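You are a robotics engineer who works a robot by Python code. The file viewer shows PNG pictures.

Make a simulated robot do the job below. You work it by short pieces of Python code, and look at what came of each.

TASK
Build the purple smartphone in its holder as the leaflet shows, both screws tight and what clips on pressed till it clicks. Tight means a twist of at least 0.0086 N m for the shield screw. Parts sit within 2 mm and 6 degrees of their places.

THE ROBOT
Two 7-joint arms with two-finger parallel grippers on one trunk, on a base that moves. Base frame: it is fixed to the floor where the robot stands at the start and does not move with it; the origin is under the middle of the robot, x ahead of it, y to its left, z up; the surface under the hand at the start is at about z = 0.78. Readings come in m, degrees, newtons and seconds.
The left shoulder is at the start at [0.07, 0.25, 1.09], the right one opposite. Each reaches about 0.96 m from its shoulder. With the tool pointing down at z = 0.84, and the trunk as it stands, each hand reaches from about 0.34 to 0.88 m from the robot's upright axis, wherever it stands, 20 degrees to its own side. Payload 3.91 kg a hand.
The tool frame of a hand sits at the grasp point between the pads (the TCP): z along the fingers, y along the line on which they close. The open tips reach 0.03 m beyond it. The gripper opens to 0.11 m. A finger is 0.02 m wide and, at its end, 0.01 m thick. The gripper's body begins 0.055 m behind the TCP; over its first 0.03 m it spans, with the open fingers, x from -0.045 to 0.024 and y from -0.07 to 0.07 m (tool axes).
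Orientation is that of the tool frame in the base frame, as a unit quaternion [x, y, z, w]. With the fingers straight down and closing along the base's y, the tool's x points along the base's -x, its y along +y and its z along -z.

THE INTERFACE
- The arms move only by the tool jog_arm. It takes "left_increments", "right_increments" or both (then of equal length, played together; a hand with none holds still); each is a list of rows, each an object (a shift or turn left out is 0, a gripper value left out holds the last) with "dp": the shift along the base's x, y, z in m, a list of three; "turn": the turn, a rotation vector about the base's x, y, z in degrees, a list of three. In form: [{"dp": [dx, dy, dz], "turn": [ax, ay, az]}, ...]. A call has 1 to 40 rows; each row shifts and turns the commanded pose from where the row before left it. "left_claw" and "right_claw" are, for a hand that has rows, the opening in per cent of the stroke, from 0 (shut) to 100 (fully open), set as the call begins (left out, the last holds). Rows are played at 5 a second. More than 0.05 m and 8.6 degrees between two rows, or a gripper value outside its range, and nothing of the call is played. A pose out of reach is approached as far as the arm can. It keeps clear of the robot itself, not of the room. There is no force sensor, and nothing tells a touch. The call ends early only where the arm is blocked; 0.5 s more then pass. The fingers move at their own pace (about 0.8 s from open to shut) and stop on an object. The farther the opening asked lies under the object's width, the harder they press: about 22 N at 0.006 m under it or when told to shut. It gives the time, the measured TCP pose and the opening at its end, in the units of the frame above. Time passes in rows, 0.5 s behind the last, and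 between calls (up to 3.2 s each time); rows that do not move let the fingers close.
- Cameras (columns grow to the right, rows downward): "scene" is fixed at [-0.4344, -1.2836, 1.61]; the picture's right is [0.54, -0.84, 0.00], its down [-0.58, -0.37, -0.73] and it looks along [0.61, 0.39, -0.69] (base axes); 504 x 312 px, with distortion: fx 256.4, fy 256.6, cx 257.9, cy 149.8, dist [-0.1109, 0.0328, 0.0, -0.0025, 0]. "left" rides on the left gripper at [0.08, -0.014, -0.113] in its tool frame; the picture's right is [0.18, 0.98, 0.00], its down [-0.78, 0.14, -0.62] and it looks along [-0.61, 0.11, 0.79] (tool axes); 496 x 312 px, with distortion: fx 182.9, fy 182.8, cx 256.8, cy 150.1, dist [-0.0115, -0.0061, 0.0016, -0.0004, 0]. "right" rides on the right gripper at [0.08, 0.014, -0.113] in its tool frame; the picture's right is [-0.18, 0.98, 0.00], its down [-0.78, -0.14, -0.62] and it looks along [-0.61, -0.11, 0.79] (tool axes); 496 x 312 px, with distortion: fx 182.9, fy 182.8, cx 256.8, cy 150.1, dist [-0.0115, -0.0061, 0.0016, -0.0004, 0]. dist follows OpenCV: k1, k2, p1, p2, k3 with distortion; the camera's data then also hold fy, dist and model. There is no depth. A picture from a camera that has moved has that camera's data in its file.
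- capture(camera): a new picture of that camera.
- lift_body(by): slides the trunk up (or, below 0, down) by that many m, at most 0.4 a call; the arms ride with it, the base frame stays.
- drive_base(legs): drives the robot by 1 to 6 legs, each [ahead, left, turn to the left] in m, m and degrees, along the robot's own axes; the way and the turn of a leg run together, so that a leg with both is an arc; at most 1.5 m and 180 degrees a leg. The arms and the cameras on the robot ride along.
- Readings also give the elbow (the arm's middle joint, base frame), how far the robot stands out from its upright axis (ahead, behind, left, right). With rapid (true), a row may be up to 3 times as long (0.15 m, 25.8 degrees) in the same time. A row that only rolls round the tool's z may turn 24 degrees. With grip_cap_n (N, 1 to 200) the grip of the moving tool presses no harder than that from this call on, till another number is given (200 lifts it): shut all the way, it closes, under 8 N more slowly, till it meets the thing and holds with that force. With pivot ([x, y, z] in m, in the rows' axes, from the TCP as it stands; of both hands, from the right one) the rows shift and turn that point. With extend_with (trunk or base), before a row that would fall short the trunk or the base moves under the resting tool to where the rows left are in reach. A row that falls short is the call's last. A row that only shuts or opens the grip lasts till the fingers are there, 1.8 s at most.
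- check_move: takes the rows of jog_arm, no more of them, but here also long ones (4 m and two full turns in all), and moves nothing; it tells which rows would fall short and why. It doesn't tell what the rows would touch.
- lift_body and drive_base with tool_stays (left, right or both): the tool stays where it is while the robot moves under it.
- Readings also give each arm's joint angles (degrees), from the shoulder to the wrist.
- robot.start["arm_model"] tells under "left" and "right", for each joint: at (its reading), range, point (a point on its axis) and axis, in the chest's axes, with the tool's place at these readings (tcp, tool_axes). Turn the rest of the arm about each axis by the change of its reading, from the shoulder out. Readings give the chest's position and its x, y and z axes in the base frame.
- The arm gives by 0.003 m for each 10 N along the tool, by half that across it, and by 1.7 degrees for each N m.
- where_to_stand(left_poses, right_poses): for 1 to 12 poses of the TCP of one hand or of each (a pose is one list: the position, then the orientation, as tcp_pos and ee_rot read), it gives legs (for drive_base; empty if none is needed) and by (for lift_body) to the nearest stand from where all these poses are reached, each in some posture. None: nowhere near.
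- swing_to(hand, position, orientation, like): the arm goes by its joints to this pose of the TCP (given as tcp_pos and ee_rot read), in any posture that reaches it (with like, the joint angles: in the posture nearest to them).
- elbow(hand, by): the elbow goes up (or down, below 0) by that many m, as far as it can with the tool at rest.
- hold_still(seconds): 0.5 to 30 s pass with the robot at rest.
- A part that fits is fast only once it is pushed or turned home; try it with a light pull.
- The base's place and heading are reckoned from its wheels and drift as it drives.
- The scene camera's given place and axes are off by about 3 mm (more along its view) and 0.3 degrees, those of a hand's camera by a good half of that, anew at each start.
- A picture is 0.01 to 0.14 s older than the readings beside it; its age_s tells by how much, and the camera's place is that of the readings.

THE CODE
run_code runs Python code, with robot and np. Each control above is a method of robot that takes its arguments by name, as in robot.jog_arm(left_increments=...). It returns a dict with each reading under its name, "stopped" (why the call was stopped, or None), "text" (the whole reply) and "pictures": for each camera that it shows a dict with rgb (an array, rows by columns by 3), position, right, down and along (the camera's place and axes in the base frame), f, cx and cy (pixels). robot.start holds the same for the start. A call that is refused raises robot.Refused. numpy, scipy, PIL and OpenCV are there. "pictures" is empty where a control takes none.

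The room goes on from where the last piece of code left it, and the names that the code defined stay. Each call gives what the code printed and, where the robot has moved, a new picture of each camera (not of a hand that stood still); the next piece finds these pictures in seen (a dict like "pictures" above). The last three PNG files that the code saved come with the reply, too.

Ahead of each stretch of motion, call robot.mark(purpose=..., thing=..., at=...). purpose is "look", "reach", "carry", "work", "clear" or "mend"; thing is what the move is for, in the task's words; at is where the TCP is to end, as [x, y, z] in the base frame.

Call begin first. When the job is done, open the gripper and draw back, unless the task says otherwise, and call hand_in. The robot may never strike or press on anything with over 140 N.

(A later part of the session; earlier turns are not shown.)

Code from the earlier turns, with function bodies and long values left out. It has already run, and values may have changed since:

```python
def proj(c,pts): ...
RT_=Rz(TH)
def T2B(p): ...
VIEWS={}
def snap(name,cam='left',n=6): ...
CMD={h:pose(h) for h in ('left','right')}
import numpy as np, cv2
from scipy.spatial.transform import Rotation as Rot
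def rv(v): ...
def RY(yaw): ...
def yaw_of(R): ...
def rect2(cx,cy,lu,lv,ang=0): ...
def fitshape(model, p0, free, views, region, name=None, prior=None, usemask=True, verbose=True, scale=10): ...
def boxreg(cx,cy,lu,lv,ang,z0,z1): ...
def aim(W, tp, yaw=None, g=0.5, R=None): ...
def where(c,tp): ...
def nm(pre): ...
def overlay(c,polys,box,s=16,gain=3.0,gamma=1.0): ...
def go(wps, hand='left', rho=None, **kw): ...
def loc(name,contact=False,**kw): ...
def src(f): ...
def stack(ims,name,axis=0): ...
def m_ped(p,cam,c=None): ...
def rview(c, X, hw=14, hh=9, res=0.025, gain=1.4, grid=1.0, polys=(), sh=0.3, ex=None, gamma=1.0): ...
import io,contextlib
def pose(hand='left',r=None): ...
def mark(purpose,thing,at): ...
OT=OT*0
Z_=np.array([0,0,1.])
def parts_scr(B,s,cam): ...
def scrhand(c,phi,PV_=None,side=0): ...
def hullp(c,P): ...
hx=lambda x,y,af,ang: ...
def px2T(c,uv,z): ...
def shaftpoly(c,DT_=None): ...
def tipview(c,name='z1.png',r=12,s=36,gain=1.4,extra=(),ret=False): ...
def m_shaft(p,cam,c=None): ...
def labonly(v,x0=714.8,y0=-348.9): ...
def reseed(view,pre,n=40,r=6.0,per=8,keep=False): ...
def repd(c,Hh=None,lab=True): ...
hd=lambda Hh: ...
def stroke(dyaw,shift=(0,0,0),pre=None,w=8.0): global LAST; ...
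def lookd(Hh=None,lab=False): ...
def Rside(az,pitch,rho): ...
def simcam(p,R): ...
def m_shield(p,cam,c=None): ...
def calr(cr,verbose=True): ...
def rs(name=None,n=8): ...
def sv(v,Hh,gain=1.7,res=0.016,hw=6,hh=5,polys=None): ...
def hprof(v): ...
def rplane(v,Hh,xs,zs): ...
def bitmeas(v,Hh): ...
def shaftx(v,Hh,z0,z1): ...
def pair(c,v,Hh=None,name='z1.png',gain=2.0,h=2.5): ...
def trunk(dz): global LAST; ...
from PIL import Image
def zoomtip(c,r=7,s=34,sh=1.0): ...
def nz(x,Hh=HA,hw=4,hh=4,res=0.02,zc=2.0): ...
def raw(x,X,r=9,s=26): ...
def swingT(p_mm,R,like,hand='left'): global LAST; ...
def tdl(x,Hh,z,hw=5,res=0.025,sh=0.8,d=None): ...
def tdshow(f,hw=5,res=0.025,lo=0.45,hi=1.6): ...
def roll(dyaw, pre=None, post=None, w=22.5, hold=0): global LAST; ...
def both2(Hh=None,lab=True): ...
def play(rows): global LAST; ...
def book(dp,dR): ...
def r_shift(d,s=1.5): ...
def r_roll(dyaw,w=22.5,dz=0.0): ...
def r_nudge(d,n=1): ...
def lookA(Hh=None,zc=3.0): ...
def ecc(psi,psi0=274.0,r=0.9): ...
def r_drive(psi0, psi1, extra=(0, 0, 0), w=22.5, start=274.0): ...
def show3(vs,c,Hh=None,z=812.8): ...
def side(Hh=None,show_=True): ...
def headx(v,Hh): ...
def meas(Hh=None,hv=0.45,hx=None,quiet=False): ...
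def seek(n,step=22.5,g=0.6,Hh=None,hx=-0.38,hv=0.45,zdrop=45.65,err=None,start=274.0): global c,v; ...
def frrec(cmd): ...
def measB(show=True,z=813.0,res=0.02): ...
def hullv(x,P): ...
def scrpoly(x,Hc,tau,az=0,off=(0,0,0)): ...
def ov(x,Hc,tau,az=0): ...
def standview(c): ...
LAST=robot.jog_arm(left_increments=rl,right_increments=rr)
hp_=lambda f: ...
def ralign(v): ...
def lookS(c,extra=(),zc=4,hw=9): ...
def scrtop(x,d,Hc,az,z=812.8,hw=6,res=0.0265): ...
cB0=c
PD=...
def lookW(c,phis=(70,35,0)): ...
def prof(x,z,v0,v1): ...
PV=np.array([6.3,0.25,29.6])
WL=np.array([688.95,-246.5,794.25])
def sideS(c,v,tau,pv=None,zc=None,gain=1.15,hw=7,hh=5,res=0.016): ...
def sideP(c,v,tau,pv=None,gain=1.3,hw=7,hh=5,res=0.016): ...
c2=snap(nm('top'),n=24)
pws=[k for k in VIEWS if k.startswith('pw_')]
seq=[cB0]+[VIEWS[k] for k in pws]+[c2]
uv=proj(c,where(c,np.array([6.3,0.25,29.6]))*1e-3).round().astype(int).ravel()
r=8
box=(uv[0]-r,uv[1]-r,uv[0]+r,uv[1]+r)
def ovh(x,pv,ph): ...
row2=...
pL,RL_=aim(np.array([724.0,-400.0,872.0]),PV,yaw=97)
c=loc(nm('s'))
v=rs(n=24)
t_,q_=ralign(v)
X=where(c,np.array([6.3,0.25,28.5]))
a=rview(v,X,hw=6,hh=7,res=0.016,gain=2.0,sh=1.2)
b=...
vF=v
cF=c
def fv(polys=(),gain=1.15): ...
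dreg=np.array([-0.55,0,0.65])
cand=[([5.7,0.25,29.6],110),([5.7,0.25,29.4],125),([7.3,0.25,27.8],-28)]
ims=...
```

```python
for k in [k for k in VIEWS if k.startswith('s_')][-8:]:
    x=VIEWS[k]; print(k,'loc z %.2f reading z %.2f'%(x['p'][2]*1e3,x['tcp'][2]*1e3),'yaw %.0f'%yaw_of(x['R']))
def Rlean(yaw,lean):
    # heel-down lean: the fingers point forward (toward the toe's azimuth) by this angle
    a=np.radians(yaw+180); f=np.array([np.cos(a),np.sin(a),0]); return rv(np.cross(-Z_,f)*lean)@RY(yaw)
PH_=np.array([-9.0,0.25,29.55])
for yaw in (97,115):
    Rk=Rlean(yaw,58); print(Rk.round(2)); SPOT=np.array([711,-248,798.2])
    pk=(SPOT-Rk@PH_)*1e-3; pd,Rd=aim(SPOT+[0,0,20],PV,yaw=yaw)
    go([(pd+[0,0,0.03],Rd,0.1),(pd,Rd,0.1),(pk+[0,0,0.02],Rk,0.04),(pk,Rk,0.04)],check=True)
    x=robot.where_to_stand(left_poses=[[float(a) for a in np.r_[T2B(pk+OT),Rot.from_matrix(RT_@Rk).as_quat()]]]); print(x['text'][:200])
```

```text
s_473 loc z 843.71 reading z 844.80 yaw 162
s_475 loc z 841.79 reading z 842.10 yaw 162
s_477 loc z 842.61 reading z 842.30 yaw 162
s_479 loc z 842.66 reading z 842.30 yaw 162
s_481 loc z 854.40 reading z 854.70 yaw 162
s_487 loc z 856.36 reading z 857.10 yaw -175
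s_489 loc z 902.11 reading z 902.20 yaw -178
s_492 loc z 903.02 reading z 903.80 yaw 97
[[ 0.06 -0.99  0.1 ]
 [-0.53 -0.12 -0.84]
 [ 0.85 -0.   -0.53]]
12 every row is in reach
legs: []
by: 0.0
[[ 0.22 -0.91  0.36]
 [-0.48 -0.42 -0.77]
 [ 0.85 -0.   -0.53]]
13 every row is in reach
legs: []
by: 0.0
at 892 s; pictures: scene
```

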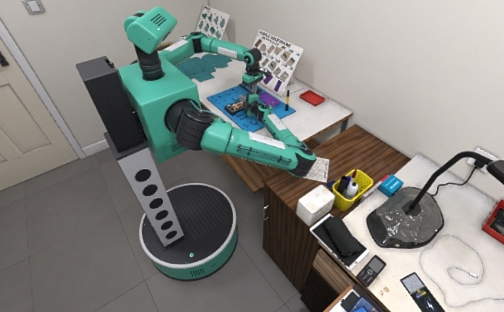

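```python
import time
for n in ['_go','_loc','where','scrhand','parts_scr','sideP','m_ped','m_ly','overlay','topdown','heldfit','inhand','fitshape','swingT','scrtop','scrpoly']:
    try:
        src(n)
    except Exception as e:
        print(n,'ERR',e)
print(PD,PV,WL,PH_)
print(CMD['left'][0],yaw_of(CMD['left'][1]),LAST['left_finger_gap'])
print(list(VIEWS.keys())[-30:])
```

```text
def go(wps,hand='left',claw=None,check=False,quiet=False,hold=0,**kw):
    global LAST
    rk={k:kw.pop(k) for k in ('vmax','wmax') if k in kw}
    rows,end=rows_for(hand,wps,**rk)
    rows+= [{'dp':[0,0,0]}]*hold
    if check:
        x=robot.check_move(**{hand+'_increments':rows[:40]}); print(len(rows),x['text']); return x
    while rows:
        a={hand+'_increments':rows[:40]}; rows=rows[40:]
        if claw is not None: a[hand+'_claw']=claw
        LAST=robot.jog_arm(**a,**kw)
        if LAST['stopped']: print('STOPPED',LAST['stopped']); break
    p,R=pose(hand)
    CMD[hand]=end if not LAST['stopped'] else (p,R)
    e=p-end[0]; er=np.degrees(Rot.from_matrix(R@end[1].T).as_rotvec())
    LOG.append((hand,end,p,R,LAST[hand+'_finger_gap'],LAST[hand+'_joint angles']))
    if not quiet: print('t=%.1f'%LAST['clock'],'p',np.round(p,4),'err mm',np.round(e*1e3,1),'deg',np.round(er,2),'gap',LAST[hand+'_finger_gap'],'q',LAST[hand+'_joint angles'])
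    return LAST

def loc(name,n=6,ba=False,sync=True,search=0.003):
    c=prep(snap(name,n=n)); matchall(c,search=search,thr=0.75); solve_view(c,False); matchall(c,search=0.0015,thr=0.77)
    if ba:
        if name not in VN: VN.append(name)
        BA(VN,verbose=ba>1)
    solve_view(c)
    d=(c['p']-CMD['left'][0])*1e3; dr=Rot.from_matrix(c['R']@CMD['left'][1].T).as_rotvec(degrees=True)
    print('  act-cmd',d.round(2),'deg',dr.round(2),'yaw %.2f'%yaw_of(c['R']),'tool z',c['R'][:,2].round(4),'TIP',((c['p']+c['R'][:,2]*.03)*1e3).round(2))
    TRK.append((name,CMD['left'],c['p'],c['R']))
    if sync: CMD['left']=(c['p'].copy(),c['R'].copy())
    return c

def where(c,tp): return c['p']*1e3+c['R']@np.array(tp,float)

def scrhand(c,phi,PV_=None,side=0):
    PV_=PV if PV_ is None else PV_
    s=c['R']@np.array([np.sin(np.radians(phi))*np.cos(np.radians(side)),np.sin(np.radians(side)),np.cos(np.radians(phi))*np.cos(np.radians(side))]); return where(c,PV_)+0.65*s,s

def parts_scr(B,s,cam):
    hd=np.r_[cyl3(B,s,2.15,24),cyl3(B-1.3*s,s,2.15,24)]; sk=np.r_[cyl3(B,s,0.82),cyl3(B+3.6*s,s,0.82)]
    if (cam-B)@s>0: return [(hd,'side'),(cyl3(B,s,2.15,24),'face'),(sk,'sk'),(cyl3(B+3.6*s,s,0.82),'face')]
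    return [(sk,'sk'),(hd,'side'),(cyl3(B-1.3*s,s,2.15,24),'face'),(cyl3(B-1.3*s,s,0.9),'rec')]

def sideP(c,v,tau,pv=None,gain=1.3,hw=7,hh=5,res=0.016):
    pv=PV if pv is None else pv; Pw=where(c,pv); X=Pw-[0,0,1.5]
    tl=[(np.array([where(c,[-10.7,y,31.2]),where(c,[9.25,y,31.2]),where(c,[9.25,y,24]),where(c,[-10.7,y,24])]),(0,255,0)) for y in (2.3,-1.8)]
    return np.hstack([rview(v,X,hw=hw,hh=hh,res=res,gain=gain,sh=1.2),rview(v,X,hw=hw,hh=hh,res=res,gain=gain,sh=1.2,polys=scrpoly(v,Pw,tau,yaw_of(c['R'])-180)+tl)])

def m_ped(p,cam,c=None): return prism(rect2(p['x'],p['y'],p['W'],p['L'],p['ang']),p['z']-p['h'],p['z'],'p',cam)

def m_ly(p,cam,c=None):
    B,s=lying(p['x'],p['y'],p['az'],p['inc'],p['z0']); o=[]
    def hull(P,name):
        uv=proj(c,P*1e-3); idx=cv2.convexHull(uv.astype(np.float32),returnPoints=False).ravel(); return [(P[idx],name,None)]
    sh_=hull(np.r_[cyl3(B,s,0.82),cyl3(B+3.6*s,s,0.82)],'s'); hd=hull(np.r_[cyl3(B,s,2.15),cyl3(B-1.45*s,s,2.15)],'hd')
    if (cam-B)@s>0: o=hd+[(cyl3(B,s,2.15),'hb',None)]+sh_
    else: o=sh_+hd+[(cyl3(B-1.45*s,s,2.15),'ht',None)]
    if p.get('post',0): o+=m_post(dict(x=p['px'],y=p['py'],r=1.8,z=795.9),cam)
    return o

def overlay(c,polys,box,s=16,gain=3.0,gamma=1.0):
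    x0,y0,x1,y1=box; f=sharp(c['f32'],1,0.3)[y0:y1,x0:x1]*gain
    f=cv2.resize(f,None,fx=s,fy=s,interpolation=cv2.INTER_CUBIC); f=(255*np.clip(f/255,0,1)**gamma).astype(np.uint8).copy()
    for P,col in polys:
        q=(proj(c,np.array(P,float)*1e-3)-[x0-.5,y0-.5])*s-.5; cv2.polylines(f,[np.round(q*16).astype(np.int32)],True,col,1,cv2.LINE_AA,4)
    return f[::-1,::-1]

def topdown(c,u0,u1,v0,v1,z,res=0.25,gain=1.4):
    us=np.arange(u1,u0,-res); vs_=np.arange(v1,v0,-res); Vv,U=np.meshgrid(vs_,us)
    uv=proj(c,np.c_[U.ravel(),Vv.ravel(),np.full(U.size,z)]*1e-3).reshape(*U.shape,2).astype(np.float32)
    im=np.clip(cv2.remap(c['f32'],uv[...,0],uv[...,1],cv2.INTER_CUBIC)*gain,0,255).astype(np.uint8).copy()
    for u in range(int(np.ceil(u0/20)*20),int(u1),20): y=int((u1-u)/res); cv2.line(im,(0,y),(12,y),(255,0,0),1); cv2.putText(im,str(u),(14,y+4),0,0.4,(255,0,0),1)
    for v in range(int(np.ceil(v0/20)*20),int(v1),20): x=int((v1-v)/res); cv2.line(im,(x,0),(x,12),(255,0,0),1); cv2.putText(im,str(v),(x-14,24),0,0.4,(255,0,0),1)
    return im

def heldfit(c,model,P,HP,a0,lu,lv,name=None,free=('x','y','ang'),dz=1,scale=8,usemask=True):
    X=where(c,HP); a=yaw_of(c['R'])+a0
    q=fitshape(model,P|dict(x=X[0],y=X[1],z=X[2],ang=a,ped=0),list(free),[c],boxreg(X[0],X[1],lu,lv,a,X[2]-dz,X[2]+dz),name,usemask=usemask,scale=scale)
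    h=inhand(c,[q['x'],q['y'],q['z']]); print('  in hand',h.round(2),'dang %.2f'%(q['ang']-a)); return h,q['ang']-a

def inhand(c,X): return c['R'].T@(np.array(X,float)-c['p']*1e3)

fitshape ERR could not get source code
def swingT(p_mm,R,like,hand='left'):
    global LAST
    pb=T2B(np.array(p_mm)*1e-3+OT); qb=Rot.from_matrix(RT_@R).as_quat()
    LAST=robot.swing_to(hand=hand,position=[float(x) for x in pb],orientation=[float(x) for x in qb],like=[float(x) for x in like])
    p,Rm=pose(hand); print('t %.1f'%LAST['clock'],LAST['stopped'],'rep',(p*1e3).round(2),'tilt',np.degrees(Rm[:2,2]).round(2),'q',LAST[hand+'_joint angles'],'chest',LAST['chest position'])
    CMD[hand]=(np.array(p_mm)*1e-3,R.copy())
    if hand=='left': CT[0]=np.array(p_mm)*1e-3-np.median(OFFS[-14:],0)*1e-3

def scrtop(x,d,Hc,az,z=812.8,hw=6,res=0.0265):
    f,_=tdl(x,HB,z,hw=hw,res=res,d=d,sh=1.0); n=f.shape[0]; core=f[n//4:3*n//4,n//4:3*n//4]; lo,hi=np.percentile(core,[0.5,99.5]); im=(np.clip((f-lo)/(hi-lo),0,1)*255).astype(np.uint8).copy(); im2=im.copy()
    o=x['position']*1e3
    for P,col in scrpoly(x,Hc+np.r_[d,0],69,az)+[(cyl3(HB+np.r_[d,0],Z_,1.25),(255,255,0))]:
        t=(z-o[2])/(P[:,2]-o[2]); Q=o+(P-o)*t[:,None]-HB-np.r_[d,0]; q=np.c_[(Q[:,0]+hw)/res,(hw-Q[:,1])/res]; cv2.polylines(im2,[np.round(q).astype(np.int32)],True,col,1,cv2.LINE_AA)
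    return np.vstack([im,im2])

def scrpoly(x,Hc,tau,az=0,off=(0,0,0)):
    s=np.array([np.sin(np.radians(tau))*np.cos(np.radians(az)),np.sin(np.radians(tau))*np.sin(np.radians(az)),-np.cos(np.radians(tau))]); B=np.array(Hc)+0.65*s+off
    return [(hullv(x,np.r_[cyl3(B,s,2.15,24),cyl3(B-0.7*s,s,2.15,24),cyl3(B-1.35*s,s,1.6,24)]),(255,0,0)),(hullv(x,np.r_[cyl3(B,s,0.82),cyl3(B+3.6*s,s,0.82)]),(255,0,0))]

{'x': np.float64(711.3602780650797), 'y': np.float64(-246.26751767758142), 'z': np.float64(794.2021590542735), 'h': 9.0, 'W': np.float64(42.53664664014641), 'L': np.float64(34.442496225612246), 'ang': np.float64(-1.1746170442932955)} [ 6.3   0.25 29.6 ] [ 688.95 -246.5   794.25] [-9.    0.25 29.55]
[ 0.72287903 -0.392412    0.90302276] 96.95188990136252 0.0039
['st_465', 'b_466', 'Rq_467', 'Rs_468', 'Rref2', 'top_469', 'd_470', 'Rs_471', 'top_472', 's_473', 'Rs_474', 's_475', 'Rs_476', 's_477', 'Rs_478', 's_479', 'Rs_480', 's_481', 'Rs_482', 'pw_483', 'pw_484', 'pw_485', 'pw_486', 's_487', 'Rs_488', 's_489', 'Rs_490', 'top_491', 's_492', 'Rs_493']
at 892 s; pictures: none, as the robot has not moved
```

```python
PV=np.array([5.5,0.25,29.5])
W=np.array([710.5,-237.5,795.95+8.0])
p,R=aim(W,PV,97)
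mark('mend','screw B: lay it down to grip it anew',p)
go([(np.array([0.716,-0.30,0.880]),R,0.04),(p+[0,-0.003,0.022],R,0.03),(p,R,0.01)],rho=0.4)
c=loc(nm('pd'))
print(where(c,PV).round(2),'reading z of head centre',c['tcp'][2]*1e3-29.5-795.95)
with contextlib.redirect_stdout(io.StringIO()): q=fitshape(m_ped,dict(PD),['x','y'],[c],boxreg(711,-246.3,46,43,-1,788,795),None,usemask=True,verbose=False)
print(q)
uv=proj(c,where(c,PV)*1e-3).round().astype(int).ravel(); r=36; box=(uv[0]-r,uv[1]-r,uv[0]+r,uv[1]+r)
a=overlay(c,[(np.c_[rect2(q['x'],q['y'],q['W'],q['L'],q['ang']),np.full(4,q['z'])],(255,255,0))],box,s=8,gain=2.0,gamma=0.8)
r=9; box=(uv[0]-r,uv[1]-r,uv[0]+r,uv[1]+r)
b=overlay(c,[],box,s=32,gain=2.4,gamma=0.8)
stack([a,b],'z1.png',axis=1)
```

```text
t=894.2 p [ 0.7091 -0.2307  0.8323] err mm [-1.   1.3 -1.1] deg [0.62 0.06 0.03] gap 0.0039 q [85.1, 49.8, -93.2, 111.4, -96.0, 84.9, -20.0]
pose [ 709.64 -232.07  832.07] sd [0.17 0.1  0.21] n 19 rms px 1.10 d_read [ 0.32 -1.1  -0.51  0.06 -0.12 -0.02] bad [('Aphone1', [-1.9, 0.7]), ('Aphone3', [-2.6, 0.6]), ('Aphone5', [-3.3, 1.8]), ('Cmid1', [0.4, 1.5]), ('Dphone2', [-2.1, 1.1]), ('Dphone4', [-1.9, 1.2]), ('Gphone1', [-0.2, -1.0]), ('Gphone2', [0.1, -0.9]), ('Gbatt8', [1.0, -0.0]), ('Gmid1', [-0.9, -0.5])]
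  act-cmd [-0.39 -0.12 -1.37] deg [ 0.59 -0.05 -0.01] yaw 96.97 tool z [ 0.0028  0.0084 -1.    ] TIP [ 709.72 -231.82  802.07]
  off-mean [ 0.   -0.2  -1.19]
[ 710.14 -237.31  802.53] reading z of head centre 6.849999999999909
{'x': np.float64(711.3179973525762), 'y': np.float64(-246.50458871439196), 'z': np.float64(794.2021590542735), 'h': 9.0, 'W': np.float64(42.53664664014641), 'L': np.float64(34.442496225612246), 'ang': np.float64(-1.1746170442932955)}
at 894 s; pictures: scene, left, z1.png
```

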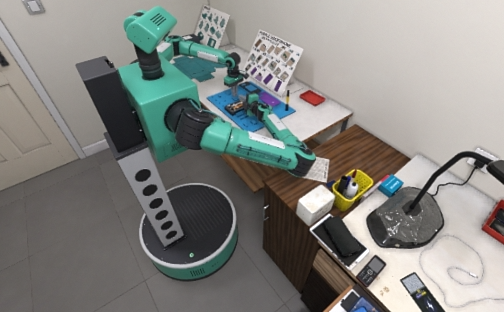

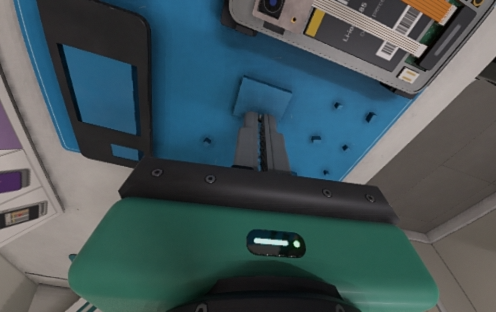

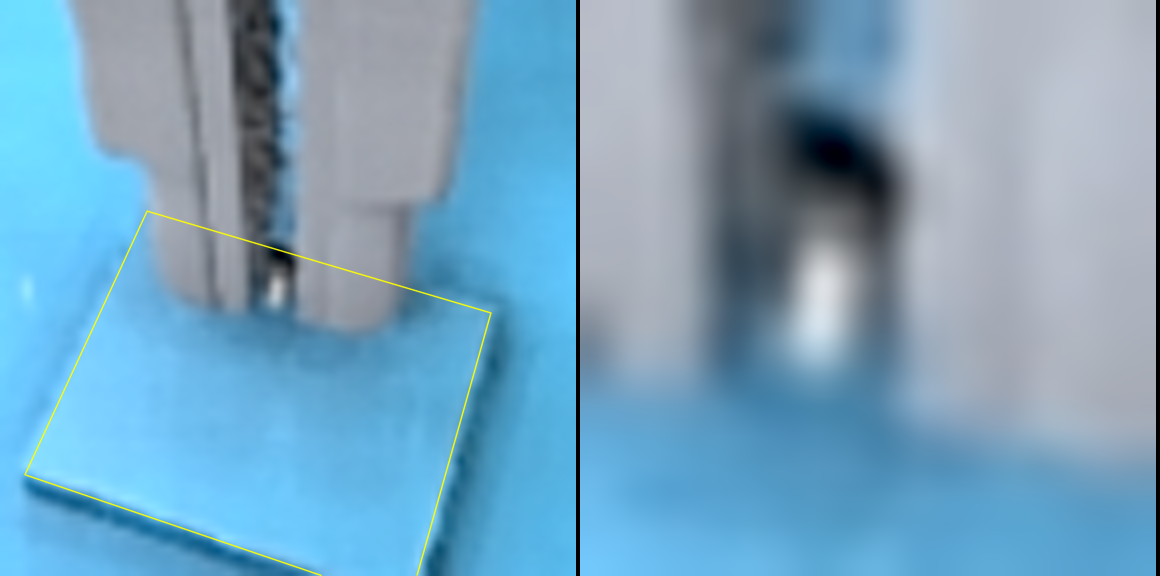

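```python
p0,R0=CMD['left']; z0=pose('left')[0][2]
f=np.array([np.cos(np.radians(277)),np.sin(np.radians(277)),0])
go([(p0+f*0.003-Z_*0.0034,None,0.003),(p0+f*0.011-Z_*0.0054,None,0.002)])
c=loc(nm('pd'),contact=True)
print(where(c,PV).round(2),'reading z of head centre',c['tcp'][2]*1e3-29.5-795.95,'dz',(pose('left')[0][2]-z0)*1e3)
def showscr(c,phis=(108,70)):
    uv=proj(c,where(c,PV+[1,0,0])*1e-3).round().astype(int).ravel(); r=8; box=(uv[0]-r,uv[1]-r,uv[0]+r,uv[1]+r)
    ims=[overlay(c,[],box,s=28,gain=2.0,gamma=0.8)]
    for ph in phis: ims.append(overlay(c,[(hullp(c,P_),(255,0,0)) for P_,k in parts_scr(*scrhand(c,ph),c['position']*1e3) if k in('sk','side')],box,s=28,gain=2.0,gamma=0.8))
    return np.hstack(ims)
k=[k for k in VIEWS if k.startswith('pd_')]; print(k)
stack([showscr(VIEWS[k[-2]]),showscr(c)],'z1.png',axis=0)
```

```text
t=895.8 p [ 0.7117 -0.2437  0.8293] err mm [ 0.7 -0.7  2.6] deg [0.03 0.11 0.03] gap 0.0039 q [84.7, 48.1, -93.3, 110.7, -96.4, 84.8, -19.0]
pose [ 711.56 -243.85  827.78] sd [0.12 0.07 0.17] n 30 rms px 0.94 d_read [-0.62 -0.77 -1.56 -0.02 -0.16  0.06] bad [('Aphone1', [-2.1, 0.6]), ('Aphone4', [-2.0, 0.1]), ('Aphone5', [-3.4, 1.5]), ('Aphone7', [1.5, -0.7]), ('Cmid1', [0.3, 0.8]), ('Dphone1', [-1.7, 0.7]), ('Dphone2', [-2.1, 0.9]), ('Dphone4', [-2.1, 1.0]), ('Dphone5', [0.7, -0.5]), ('Gphone1', [-0.4, -1.1]), ('Gphone2', [-0.1, -0.9]), ('Gphone3', [0.1, -1.1]), ('Gspk1', [-0.9, 1.2]), ('Gbatt8', [0.7, 0.1]), ('Gphone8', [0.2, -0.8]), ('Gmid1', [-1.1, -1.0])]
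  act-cmd [ 0.58 -0.86  1.11] deg [-0.04 -0.09  0.07] yaw 97.04 tool z [ 0.0043  0.0077 -1.    ] TIP [ 711.69 -243.62  797.79]
  off-mean [ 0.54 -0.9  -0.02]
[ 712.11 -249.11  798.25] reading z of head centre 3.849999999999909 dz -3.0000000000000027
['pd_494', 'pd_495']
at 896 s; pictures: scene, left, z1.png
```

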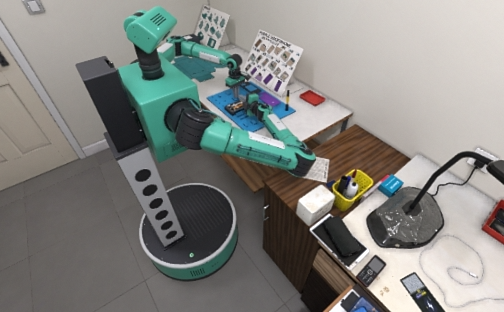

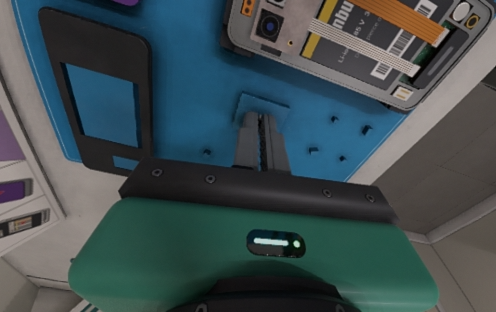

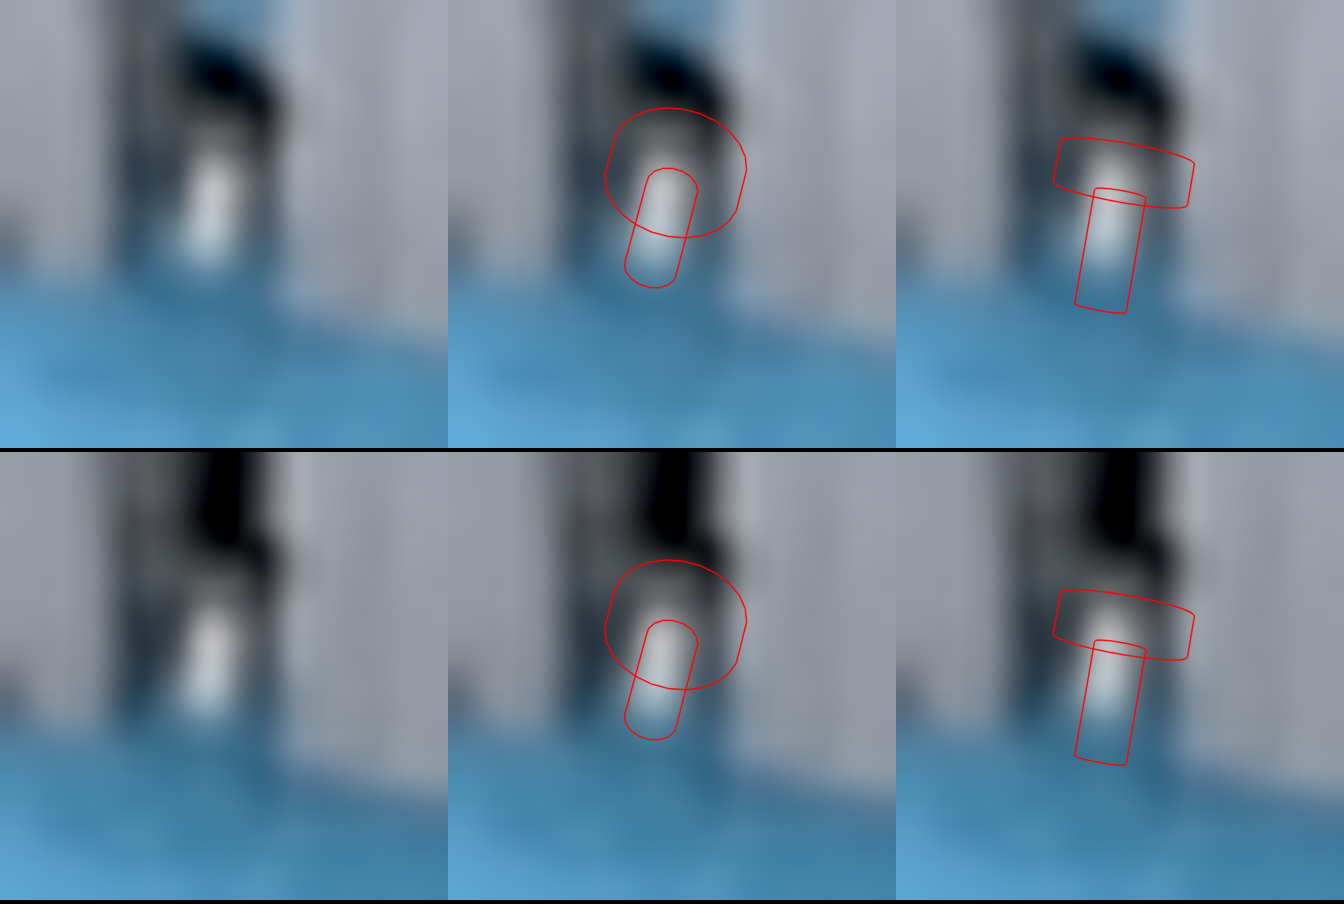

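```python
p0,R0=CMD['left']; z0=pose('left')[0][2]
go([(p0+f*0.001-Z_*0.0012,None,0.003),(p0+f*0.006-Z_*0.0024,None,0.0017)])
c=loc(nm('pd'),contact=True)
print(where(c,PV).round(2),'reading z of head centre',c['tcp'][2]*1e3-29.5-795.95,'dz',(pose('left')[0][2]-z0)*1e3)
k=[k for k in VIEWS if k.startswith('pd_')]; print(k)
stack([showscr(VIEWS[k[-2]]),showscr(c)],'z1.png',axis=0)
```

```text
t=897.2 p [ 0.7126 -0.2474  0.8256] err mm [0.3 2.4 0.2] deg [ 0.07  0.2  -0.04] gap 0.0039 q [86.1, 47.3, -94.9, 110.4, -95.7, 83.9, -18.4]
pose [ 712.34 -248.9   824.6 ] sd [0.09 0.06 0.17] n 38 rms px 0.83 d_read [-0.69 -1.06 -1.52 -0.1  -0.29  0.11] bad [('Aphone1', [-2.3, 0.9]), ('Aphone4', [-2.4, 0.2]), ('Aphone7', [1.2, -0.6]), ('Bphone1', [2.3, -0.5]), ('Cmid1', [0.3, 0.7]), ('Dphone1', [-2.1, 0.7]), ('Dphone2', [-2.3, 0.8]), ('Dphone4', [-2.3, 1.0]), ('Eshield3', [1.0, 0.5]), ('Gphone1', [-0.6, -1.1]), ('Gphone2', [-0.4, -0.9]), ('Gphone3', [-0.3, -0.9]), ('Gspk1', [-1.3, 1.4]), ('Gphone8', [0.1, -0.7]), ('Gmid1', [-1.1, -1.1])]
  act-cmd [ 0.05  0.9  -0.78] deg [-0.13 -0.06  0.05] yaw 97.09 tool z [ 0.0054  0.0055 -1.    ] TIP [ 712.5  -248.73  794.6 ]
  off-mean [ 0.59  0.   -0.8 ]
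[ 712.93 -254.23  795.08] reading z of head centre 0.14999999999986358 dz -3.7000000000000366
['pd_494', 'pd_495', 'pd_496']
at 897 s; pictures: scene, left, z1.png
```

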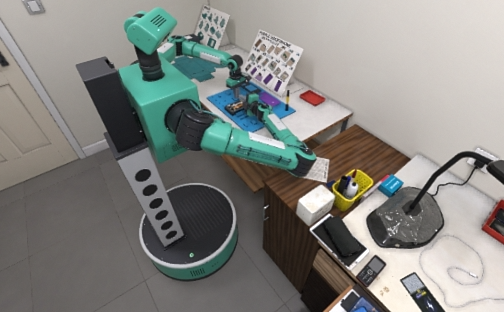

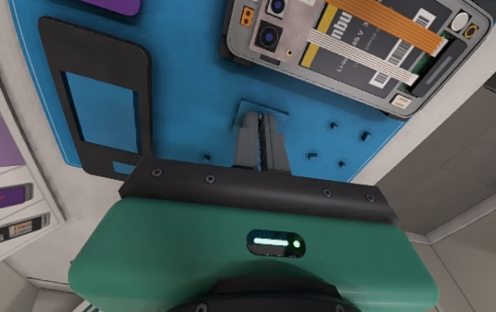

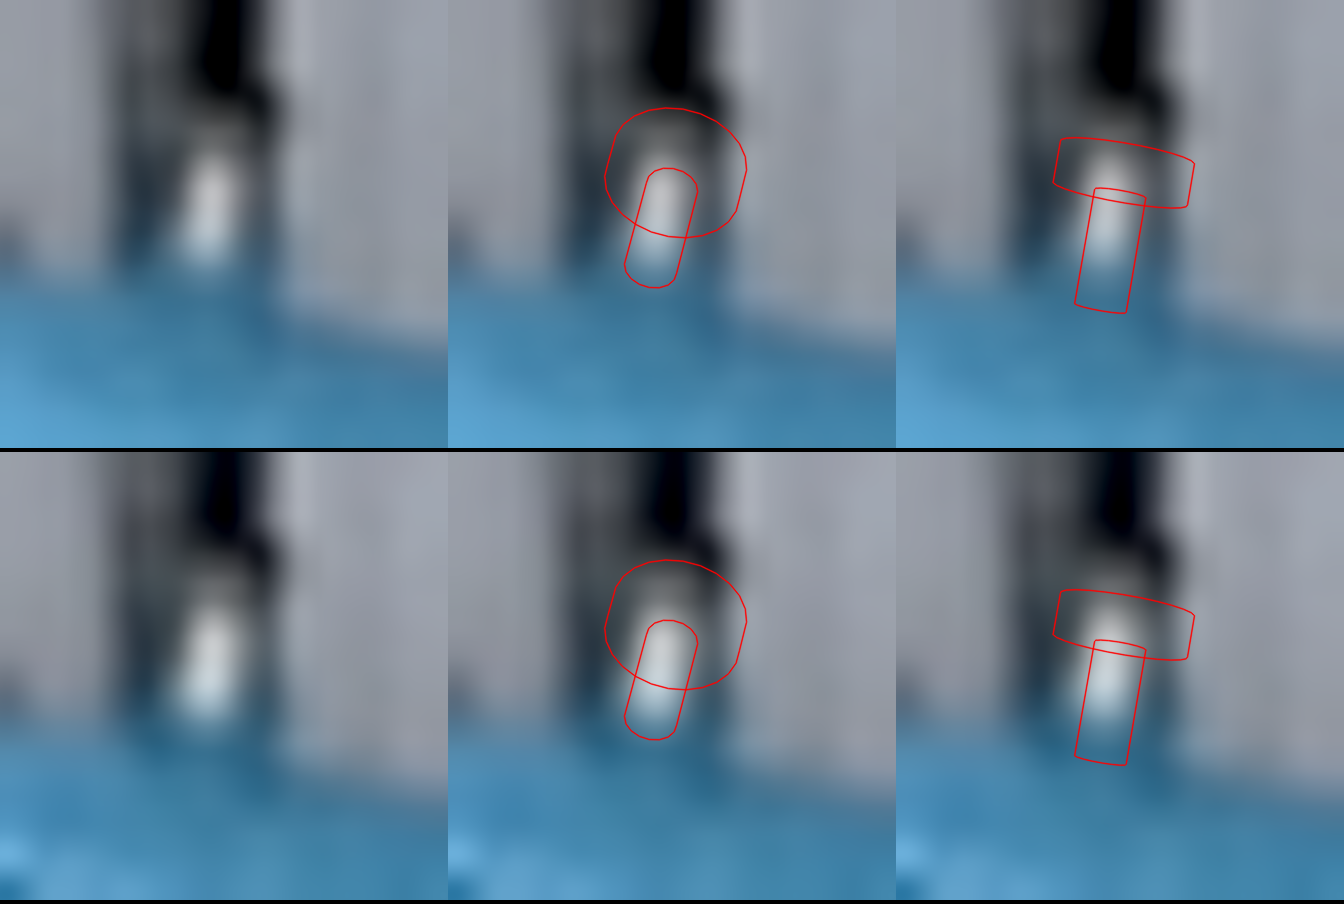

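```python
vs_=[VIEWS[k] for k in ['pd_494','pd_495','pd_496']]
for k in ['pd_494','pd_495','pd_496','pw_483','pw_484','pw_485','pw_486','s_487','s_489']:
    c_=VIEWS[k]; print(k,(c_['p']*1e3).round(1),(c_['tcp']*1e3).round(1),(c_['position']*1e3).round(1),round(yaw_of(c_['R']),1))
ims=[]
for k in ['pd_494','pd_496','pw_483','pw_486']:
    c_=VIEWS[k]; uv=proj(c_,np.array([711.3,-246.5,792])*1e-3).round().astype(int).ravel(); r=40; box=(uv[0]-r,uv[1]-r,uv[0]+r,uv[1]+r)
    ims.append(overlay(c_,[(np.c_[rect2(q['x'],q['y'],q['W'],q['L'],q['ang']),np.full(4,z_)],(255,255,0)) for z_ in (q['z'],)],box,s=10,gain=2.0,gamma=0.9))
stack([np.hstack(ims[:2]),np.hstack(ims[2:])],'z1.png',axis=0)
```

```text
pd_494 [ 709.6 -232.1  832.1] [ 709.1 -230.7  832.3] [ 735.  -310.9  946.4] 97.0
pd_495 [ 711.6 -243.8  827.8] [ 711.7 -243.7  829.3] [ 736.9 -322.5  942.2] 97.0
pd_496 [ 712.3 -248.9  824.6] [ 712.6 -247.4  825.6] [ 737.6 -327.3  939.3] 97.1
pw_483 [ 674.3 -247.3  828.4] [ 674.8 -245.3  829.9] [ 754.9 -232.   943.3] 178.9
pw_484 [ 677.5 -246.8  821. ] [ 678.4 -244.6  822.2] [ 758.1 -231.8  936. ] 178.9
pw_485 [ 679.4 -246.1  825.4] [ 681.1 -244.3  826.8] [ 759.9 -230.7  940.4] 179.0
pw_486 [ 680.9 -247.   826.8] [ 682.7 -245.   827.2] [ 761.4 -231.8  941.8] 178.9
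s_487 [ 706.3 -311.2  856.4] [ 707.5 -309.4  857.1] [ 785.1 -288.5  971.2] -174.7
s_489 [ 718.9 -392.7  902.1] [ 720.4 -393.   902.2] [ 798.2 -373.2 1017.3] -178.0
at 897 s; pictures: z1.png
```

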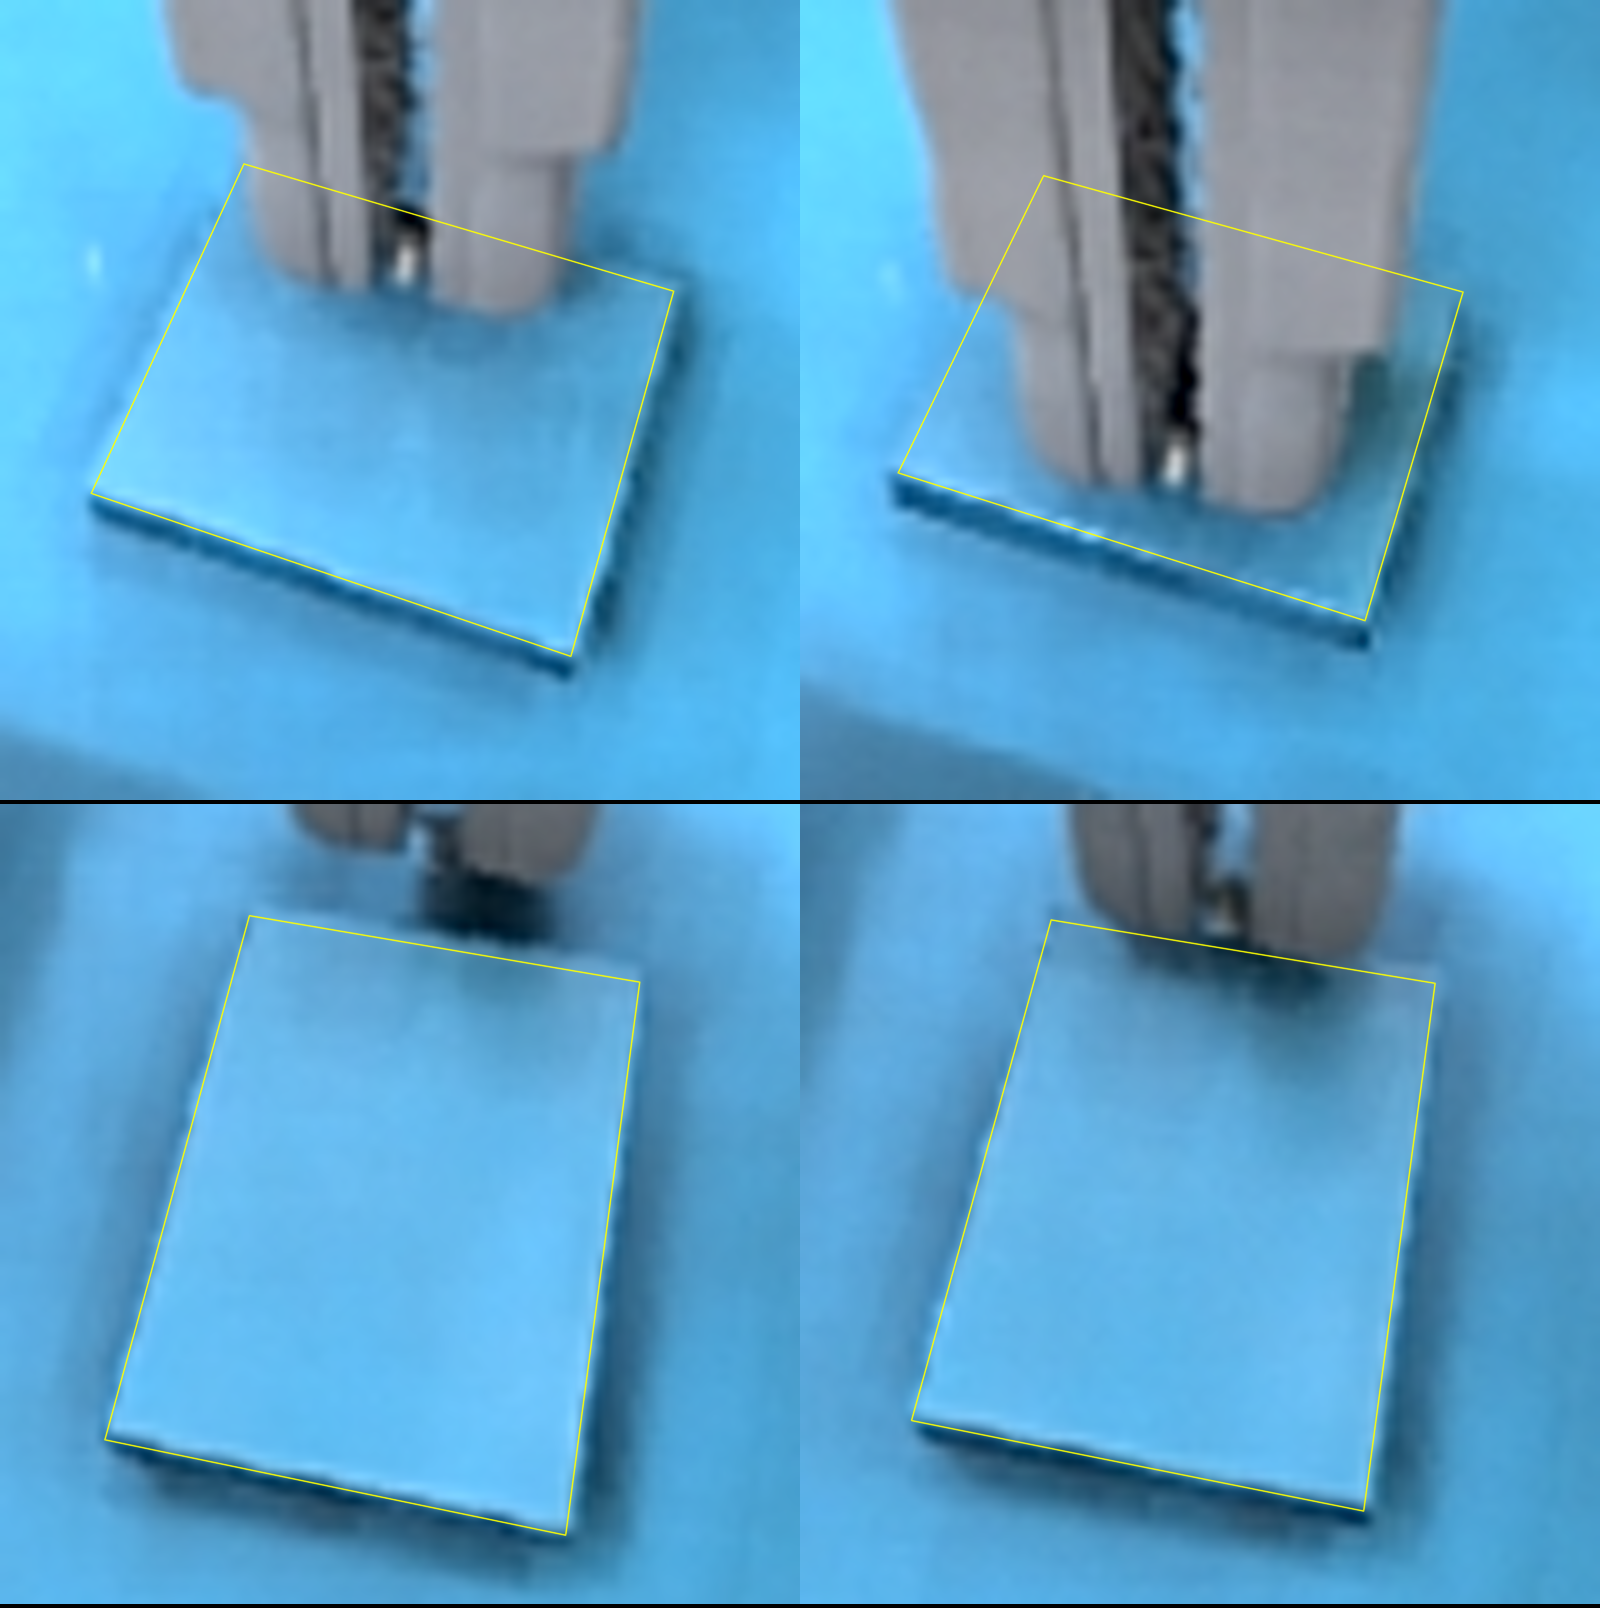

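```python
t0=time.time()
for ks in (['pd_494','pd_496','pw_483','pw_486'],['pd_495','pw_484']):
    q2=fitshape(m_ped,dict(PD,z=792.8,h=6.0),['x','y','z','h','W','L','ang'],[VIEWS[k] for k in ks],boxreg(711,-246.3,50,43,-1,788,794),None,usemask=True,verbose=False)
    print({k:round(float(v),2) for k,v in q2.items()},time.time()-t0)
```

```text
{'x': 712.89, 'y': -246.41, 'z': 793.86, 'h': 9.47, 'W': 39.01, 'L': 34.6, 'ang': -1.04} 7.3849122524261475
{'x': 714.05, 'y': -246.64, 'z': 794.14, 'h': 9.85, 'W': 36.58, 'L': 34.71, 'ang': -0.84} 10.20665717124939
at 897 s; pictures: none, as the robot has not moved
```

```python
p0,R0=CMD['left']; z0=pose('left')[0][2]
go([(p0-f*0.013+Z_*0.001,None,0.007),(p0-f*0.011,None,0.003),(p0-f*0.002-Z_*0.0022,None,0.002)])
c=loc(nm('pd'),contact=True)
print(where(c,PV).round(2),'reading z of head centre',c['tcp'][2]*1e3-29.5,'dz',(pose('left')[0][2]-z0)*1e3)
k=[k for k in VIEWS if k.startswith('pd_')]; print(k)
stack([showscr(VIEWS[k[-2]]),showscr(c)],'z1.png',axis=0)
```

```text
t=899.1 p [ 0.7114 -0.2456  0.8245] err mm [-0.7  1.3  2.1] deg [ 0.19  0.26 -0.09] gap 0.0039 q [85.9, 47.5, -94.8, 110.5, -95.9, 84.0, -18.5]
pose [ 711.7  -246.92  824.16] sd [0.09 0.05 0.15] n 36 rms px 0.85 d_read [ 0.46 -0.97 -0.66 -0.07 -0.31  0.07] bad [('Aphone1', [-2.2, 0.8]), ('Aphone4', [-2.2, 0.1]), ('Aphone7', [1.4, -0.6]), ('Bphone1', [2.5, -0.3]), ('Dphone1', [-2.0, 0.6]), ('Dphone2', [-2.2, 0.8]), ('Dphone4', [-2.3, 1.0]), ('Eshield3', [1.1, 0.5]), ('Gphone1', [-0.6, -1.0]), ('Gphone2', [-0.3, -0.9]), ('Gphone3', [-0.1, -1.2]), ('Gspk1', [-1.2, 1.3]), ('Gphone8', [0.1, -0.7]), ('Gmid1', [-1.2, -1.1])]
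  act-cmd [-0.39 -0.    1.76] deg [ 0.09 -0.01 -0.03] yaw 97.06 tool z [ 0.0057  0.0072 -1.    ] TIP [ 711.87 -246.7   794.16]
  off-mean [ 0.2  -0.    0.95]
[ 712.3  -252.2   794.62] reading z of head centre 794.9999999999999 dz -1.0999999999999899
['pd_494', 'pd_495', 'pd_496', 'pd_497']
at 899 s; pictures: scene, z1.png
```

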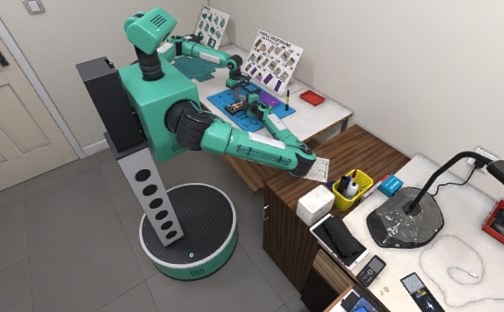

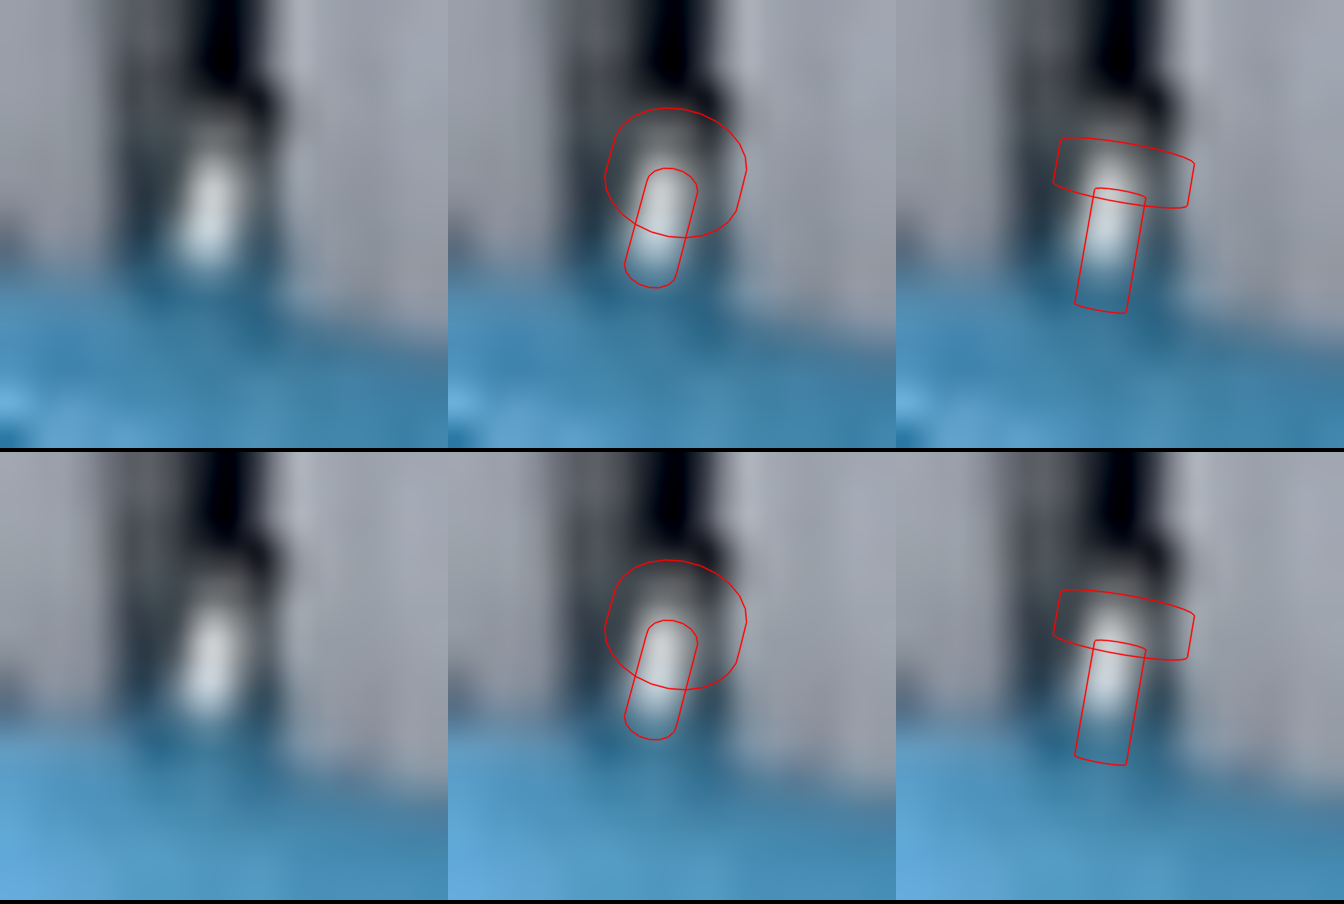

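```python
p0,R0=CMD['left']; z0=pose('left')[0][2]
go([(p0+f*0.004-Z_*0.0015,None,0.0015)])
c=loc(nm('pd'),contact=True)
print(where(c,PV).round(2),'reading z of head centre',c['tcp'][2]*1e3-29.5,'dz',(pose('left')[0][2]-z0)*1e3)
k=[k for k in VIEWS if k.startswith('pd_')]; print(k)
stack([showscr(VIEWS[k[-2]]),showscr(c)],'z1.png',axis=0)
```

```text
t=899.9 p [ 0.7131 -0.2493  0.825 ] err mm [0.9 1.6 2.3] deg [ 0.14  0.12 -0.06] gap 0.0039 q [85.8, 47.0, -94.7, 110.2, -95.9, 84.1, -18.3]
pose [ 712.52 -250.08  824.22] sd [0.09 0.06 0.18] n 38 rms px 0.82 d_read [-0.64 -1.11 -1.01 -0.11 -0.14  0.09] bad [('Aphone1', [-2.3, 0.8]), ('Aphone4', [-2.2, 0.1]), ('Aphone7', [1.2, -0.6]), ('Bphone1', [2.3, -0.6]), ('Dphone1', [-1.9, 0.6]), ('Dphone2', [-2.3, 0.9]), ('Dphone4', [-2.3, 1.0]), ('Eshield3', [1.1, 0.5]), ('Gphone1', [-0.6, -1.1]), ('Gphone2', [-0.3, -0.8]), ('Gphone3', [-0.1, -1.0]), ('Gspk1', [-1.4, 1.5]), ('Gphone8', [0.3, -0.7]), ('Gmid1', [-1.1, -1.1])]
  act-cmd [0.33 0.81 1.56] deg [-0.06 -0.03  0.02] yaw 97.08 tool z [ 0.0063  0.0062 -1.    ] TIP [ 712.7  -249.9   794.22]
  off-mean [0.52 0.81 2.51]
[ 713.13 -255.39  794.69] reading z of head centre 795.4999999999999 dz 0.49999999999994493
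['pd_494', 'pd_495', 'pd_496', 'pd_497', 'pd_498']
at 900 s; pictures: scene, left, z1.png
```

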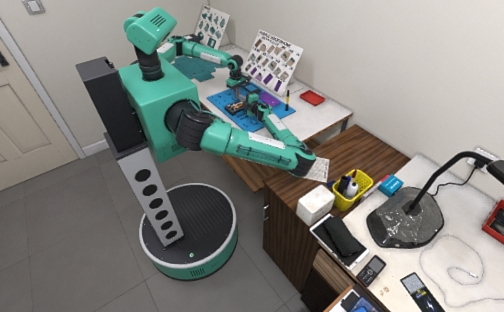

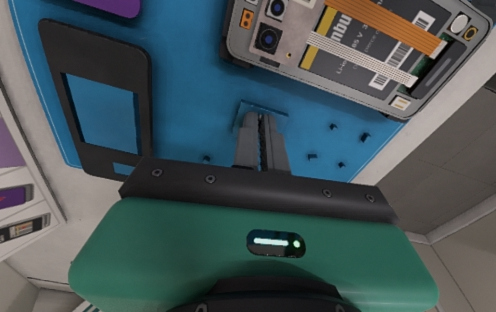

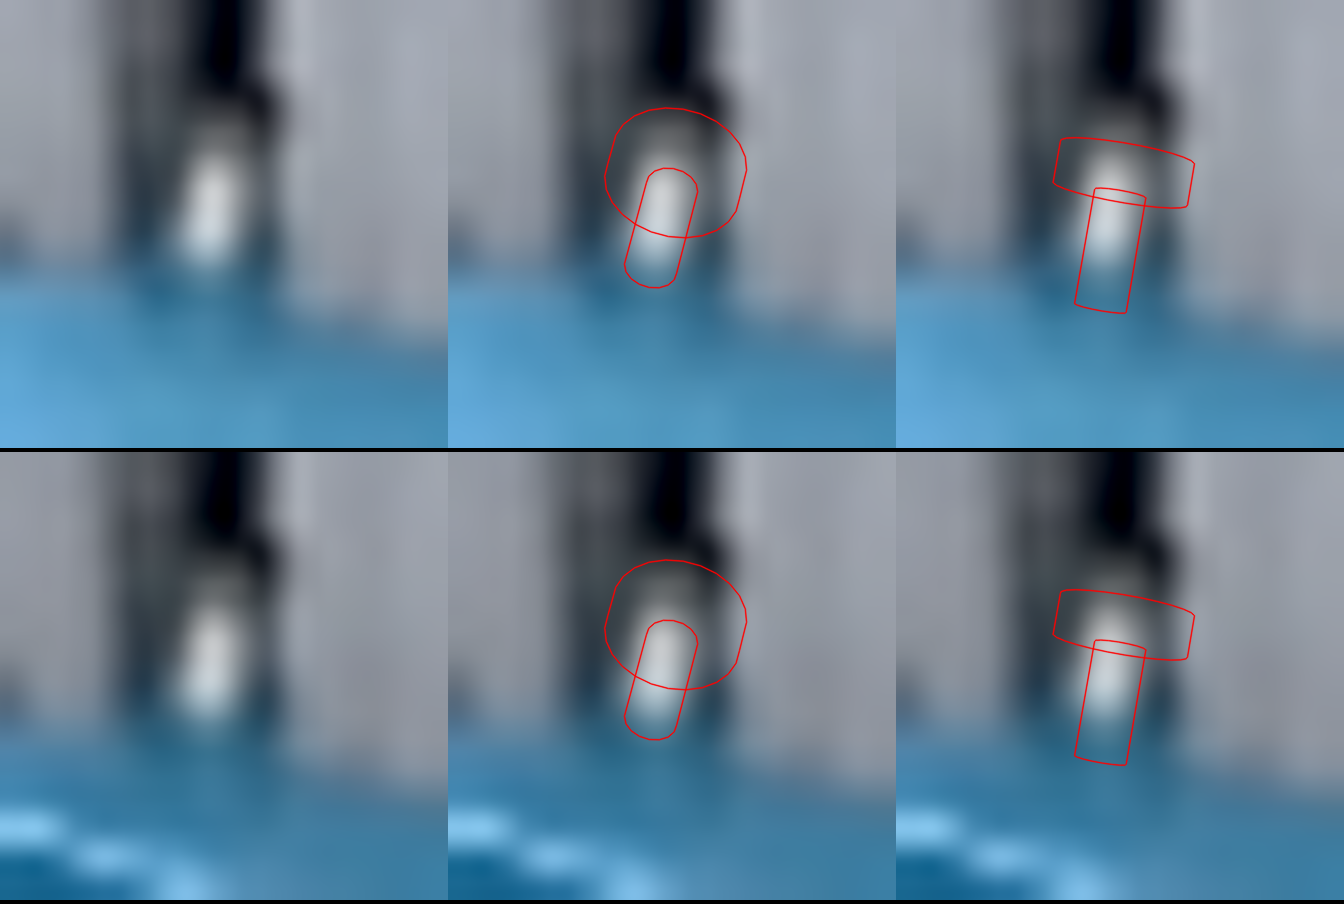

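```python
p0,R0=CMD['left']; z0=pose('left')[0][2]
go([(p0-f*0.002+Z_*0.002,None,0.003),(p0-f*0.009+Z_*0.002,None,0.004)])
c=loc(nm('pd'),contact=True); c_before=c
print(where(c,PV).round(2))
a=showscr(c)
stack([a],'z1.png',axis=0)
```

```text
t=900.8 p [ 0.7112 -0.2416  0.8249] err mm [-0.2 -0.4 -1.3] deg [-0.32  0.2  -0.07] gap 0.0039 q [85.7, 48.4, -94.5, 110.9, -95.8, 83.7, -19.1]
pose [ 710.77 -243.04  824.13] sd [0.11 0.06 0.17] n 30 rms px 0.97 d_read [-0.41 -1.82 -1.13 -0.02 -0.15  0.05] bad [('Aphone1', [-2.1, 0.6]), ('Aphone4', [-2.1, 0.1]), ('Aphone5', [-3.6, 1.7]), ('Aphone7', [1.5, -0.7]), ('Cmid1', [0.3, 0.9]), ('Dphone1', [-1.8, 0.7]), ('Dphone2', [-2.2, 1.0]), ('Dphone4', [-2.2, 1.1]), ('Gphone1', [-0.4, -1.1]), ('Gphone2', [-0.0, -0.8]), ('Gphone3', [0.2, -1.1]), ('Gspk1', [-0.8, 1.1]), ('Gshield8', [0.8, 0.2]), ('Gbatt8', [0.9, 0.2]), ('Gphone8', [0.2, -0.8]), ('Gmid1', [-1.1, -0.9])]
  act-cmd [-0.65 -1.89 -2.08] deg [-0.37  0.05 -0.03] yaw 97.04 tool z [ 0.0054 -0.0003 -1.    ] TIP [ 710.93 -243.05  794.13]
  off-mean [-0.13 -1.08  0.43]
[ 711.36 -248.54  794.64]
at 901 s; pictures: scene, left, z1.png
```

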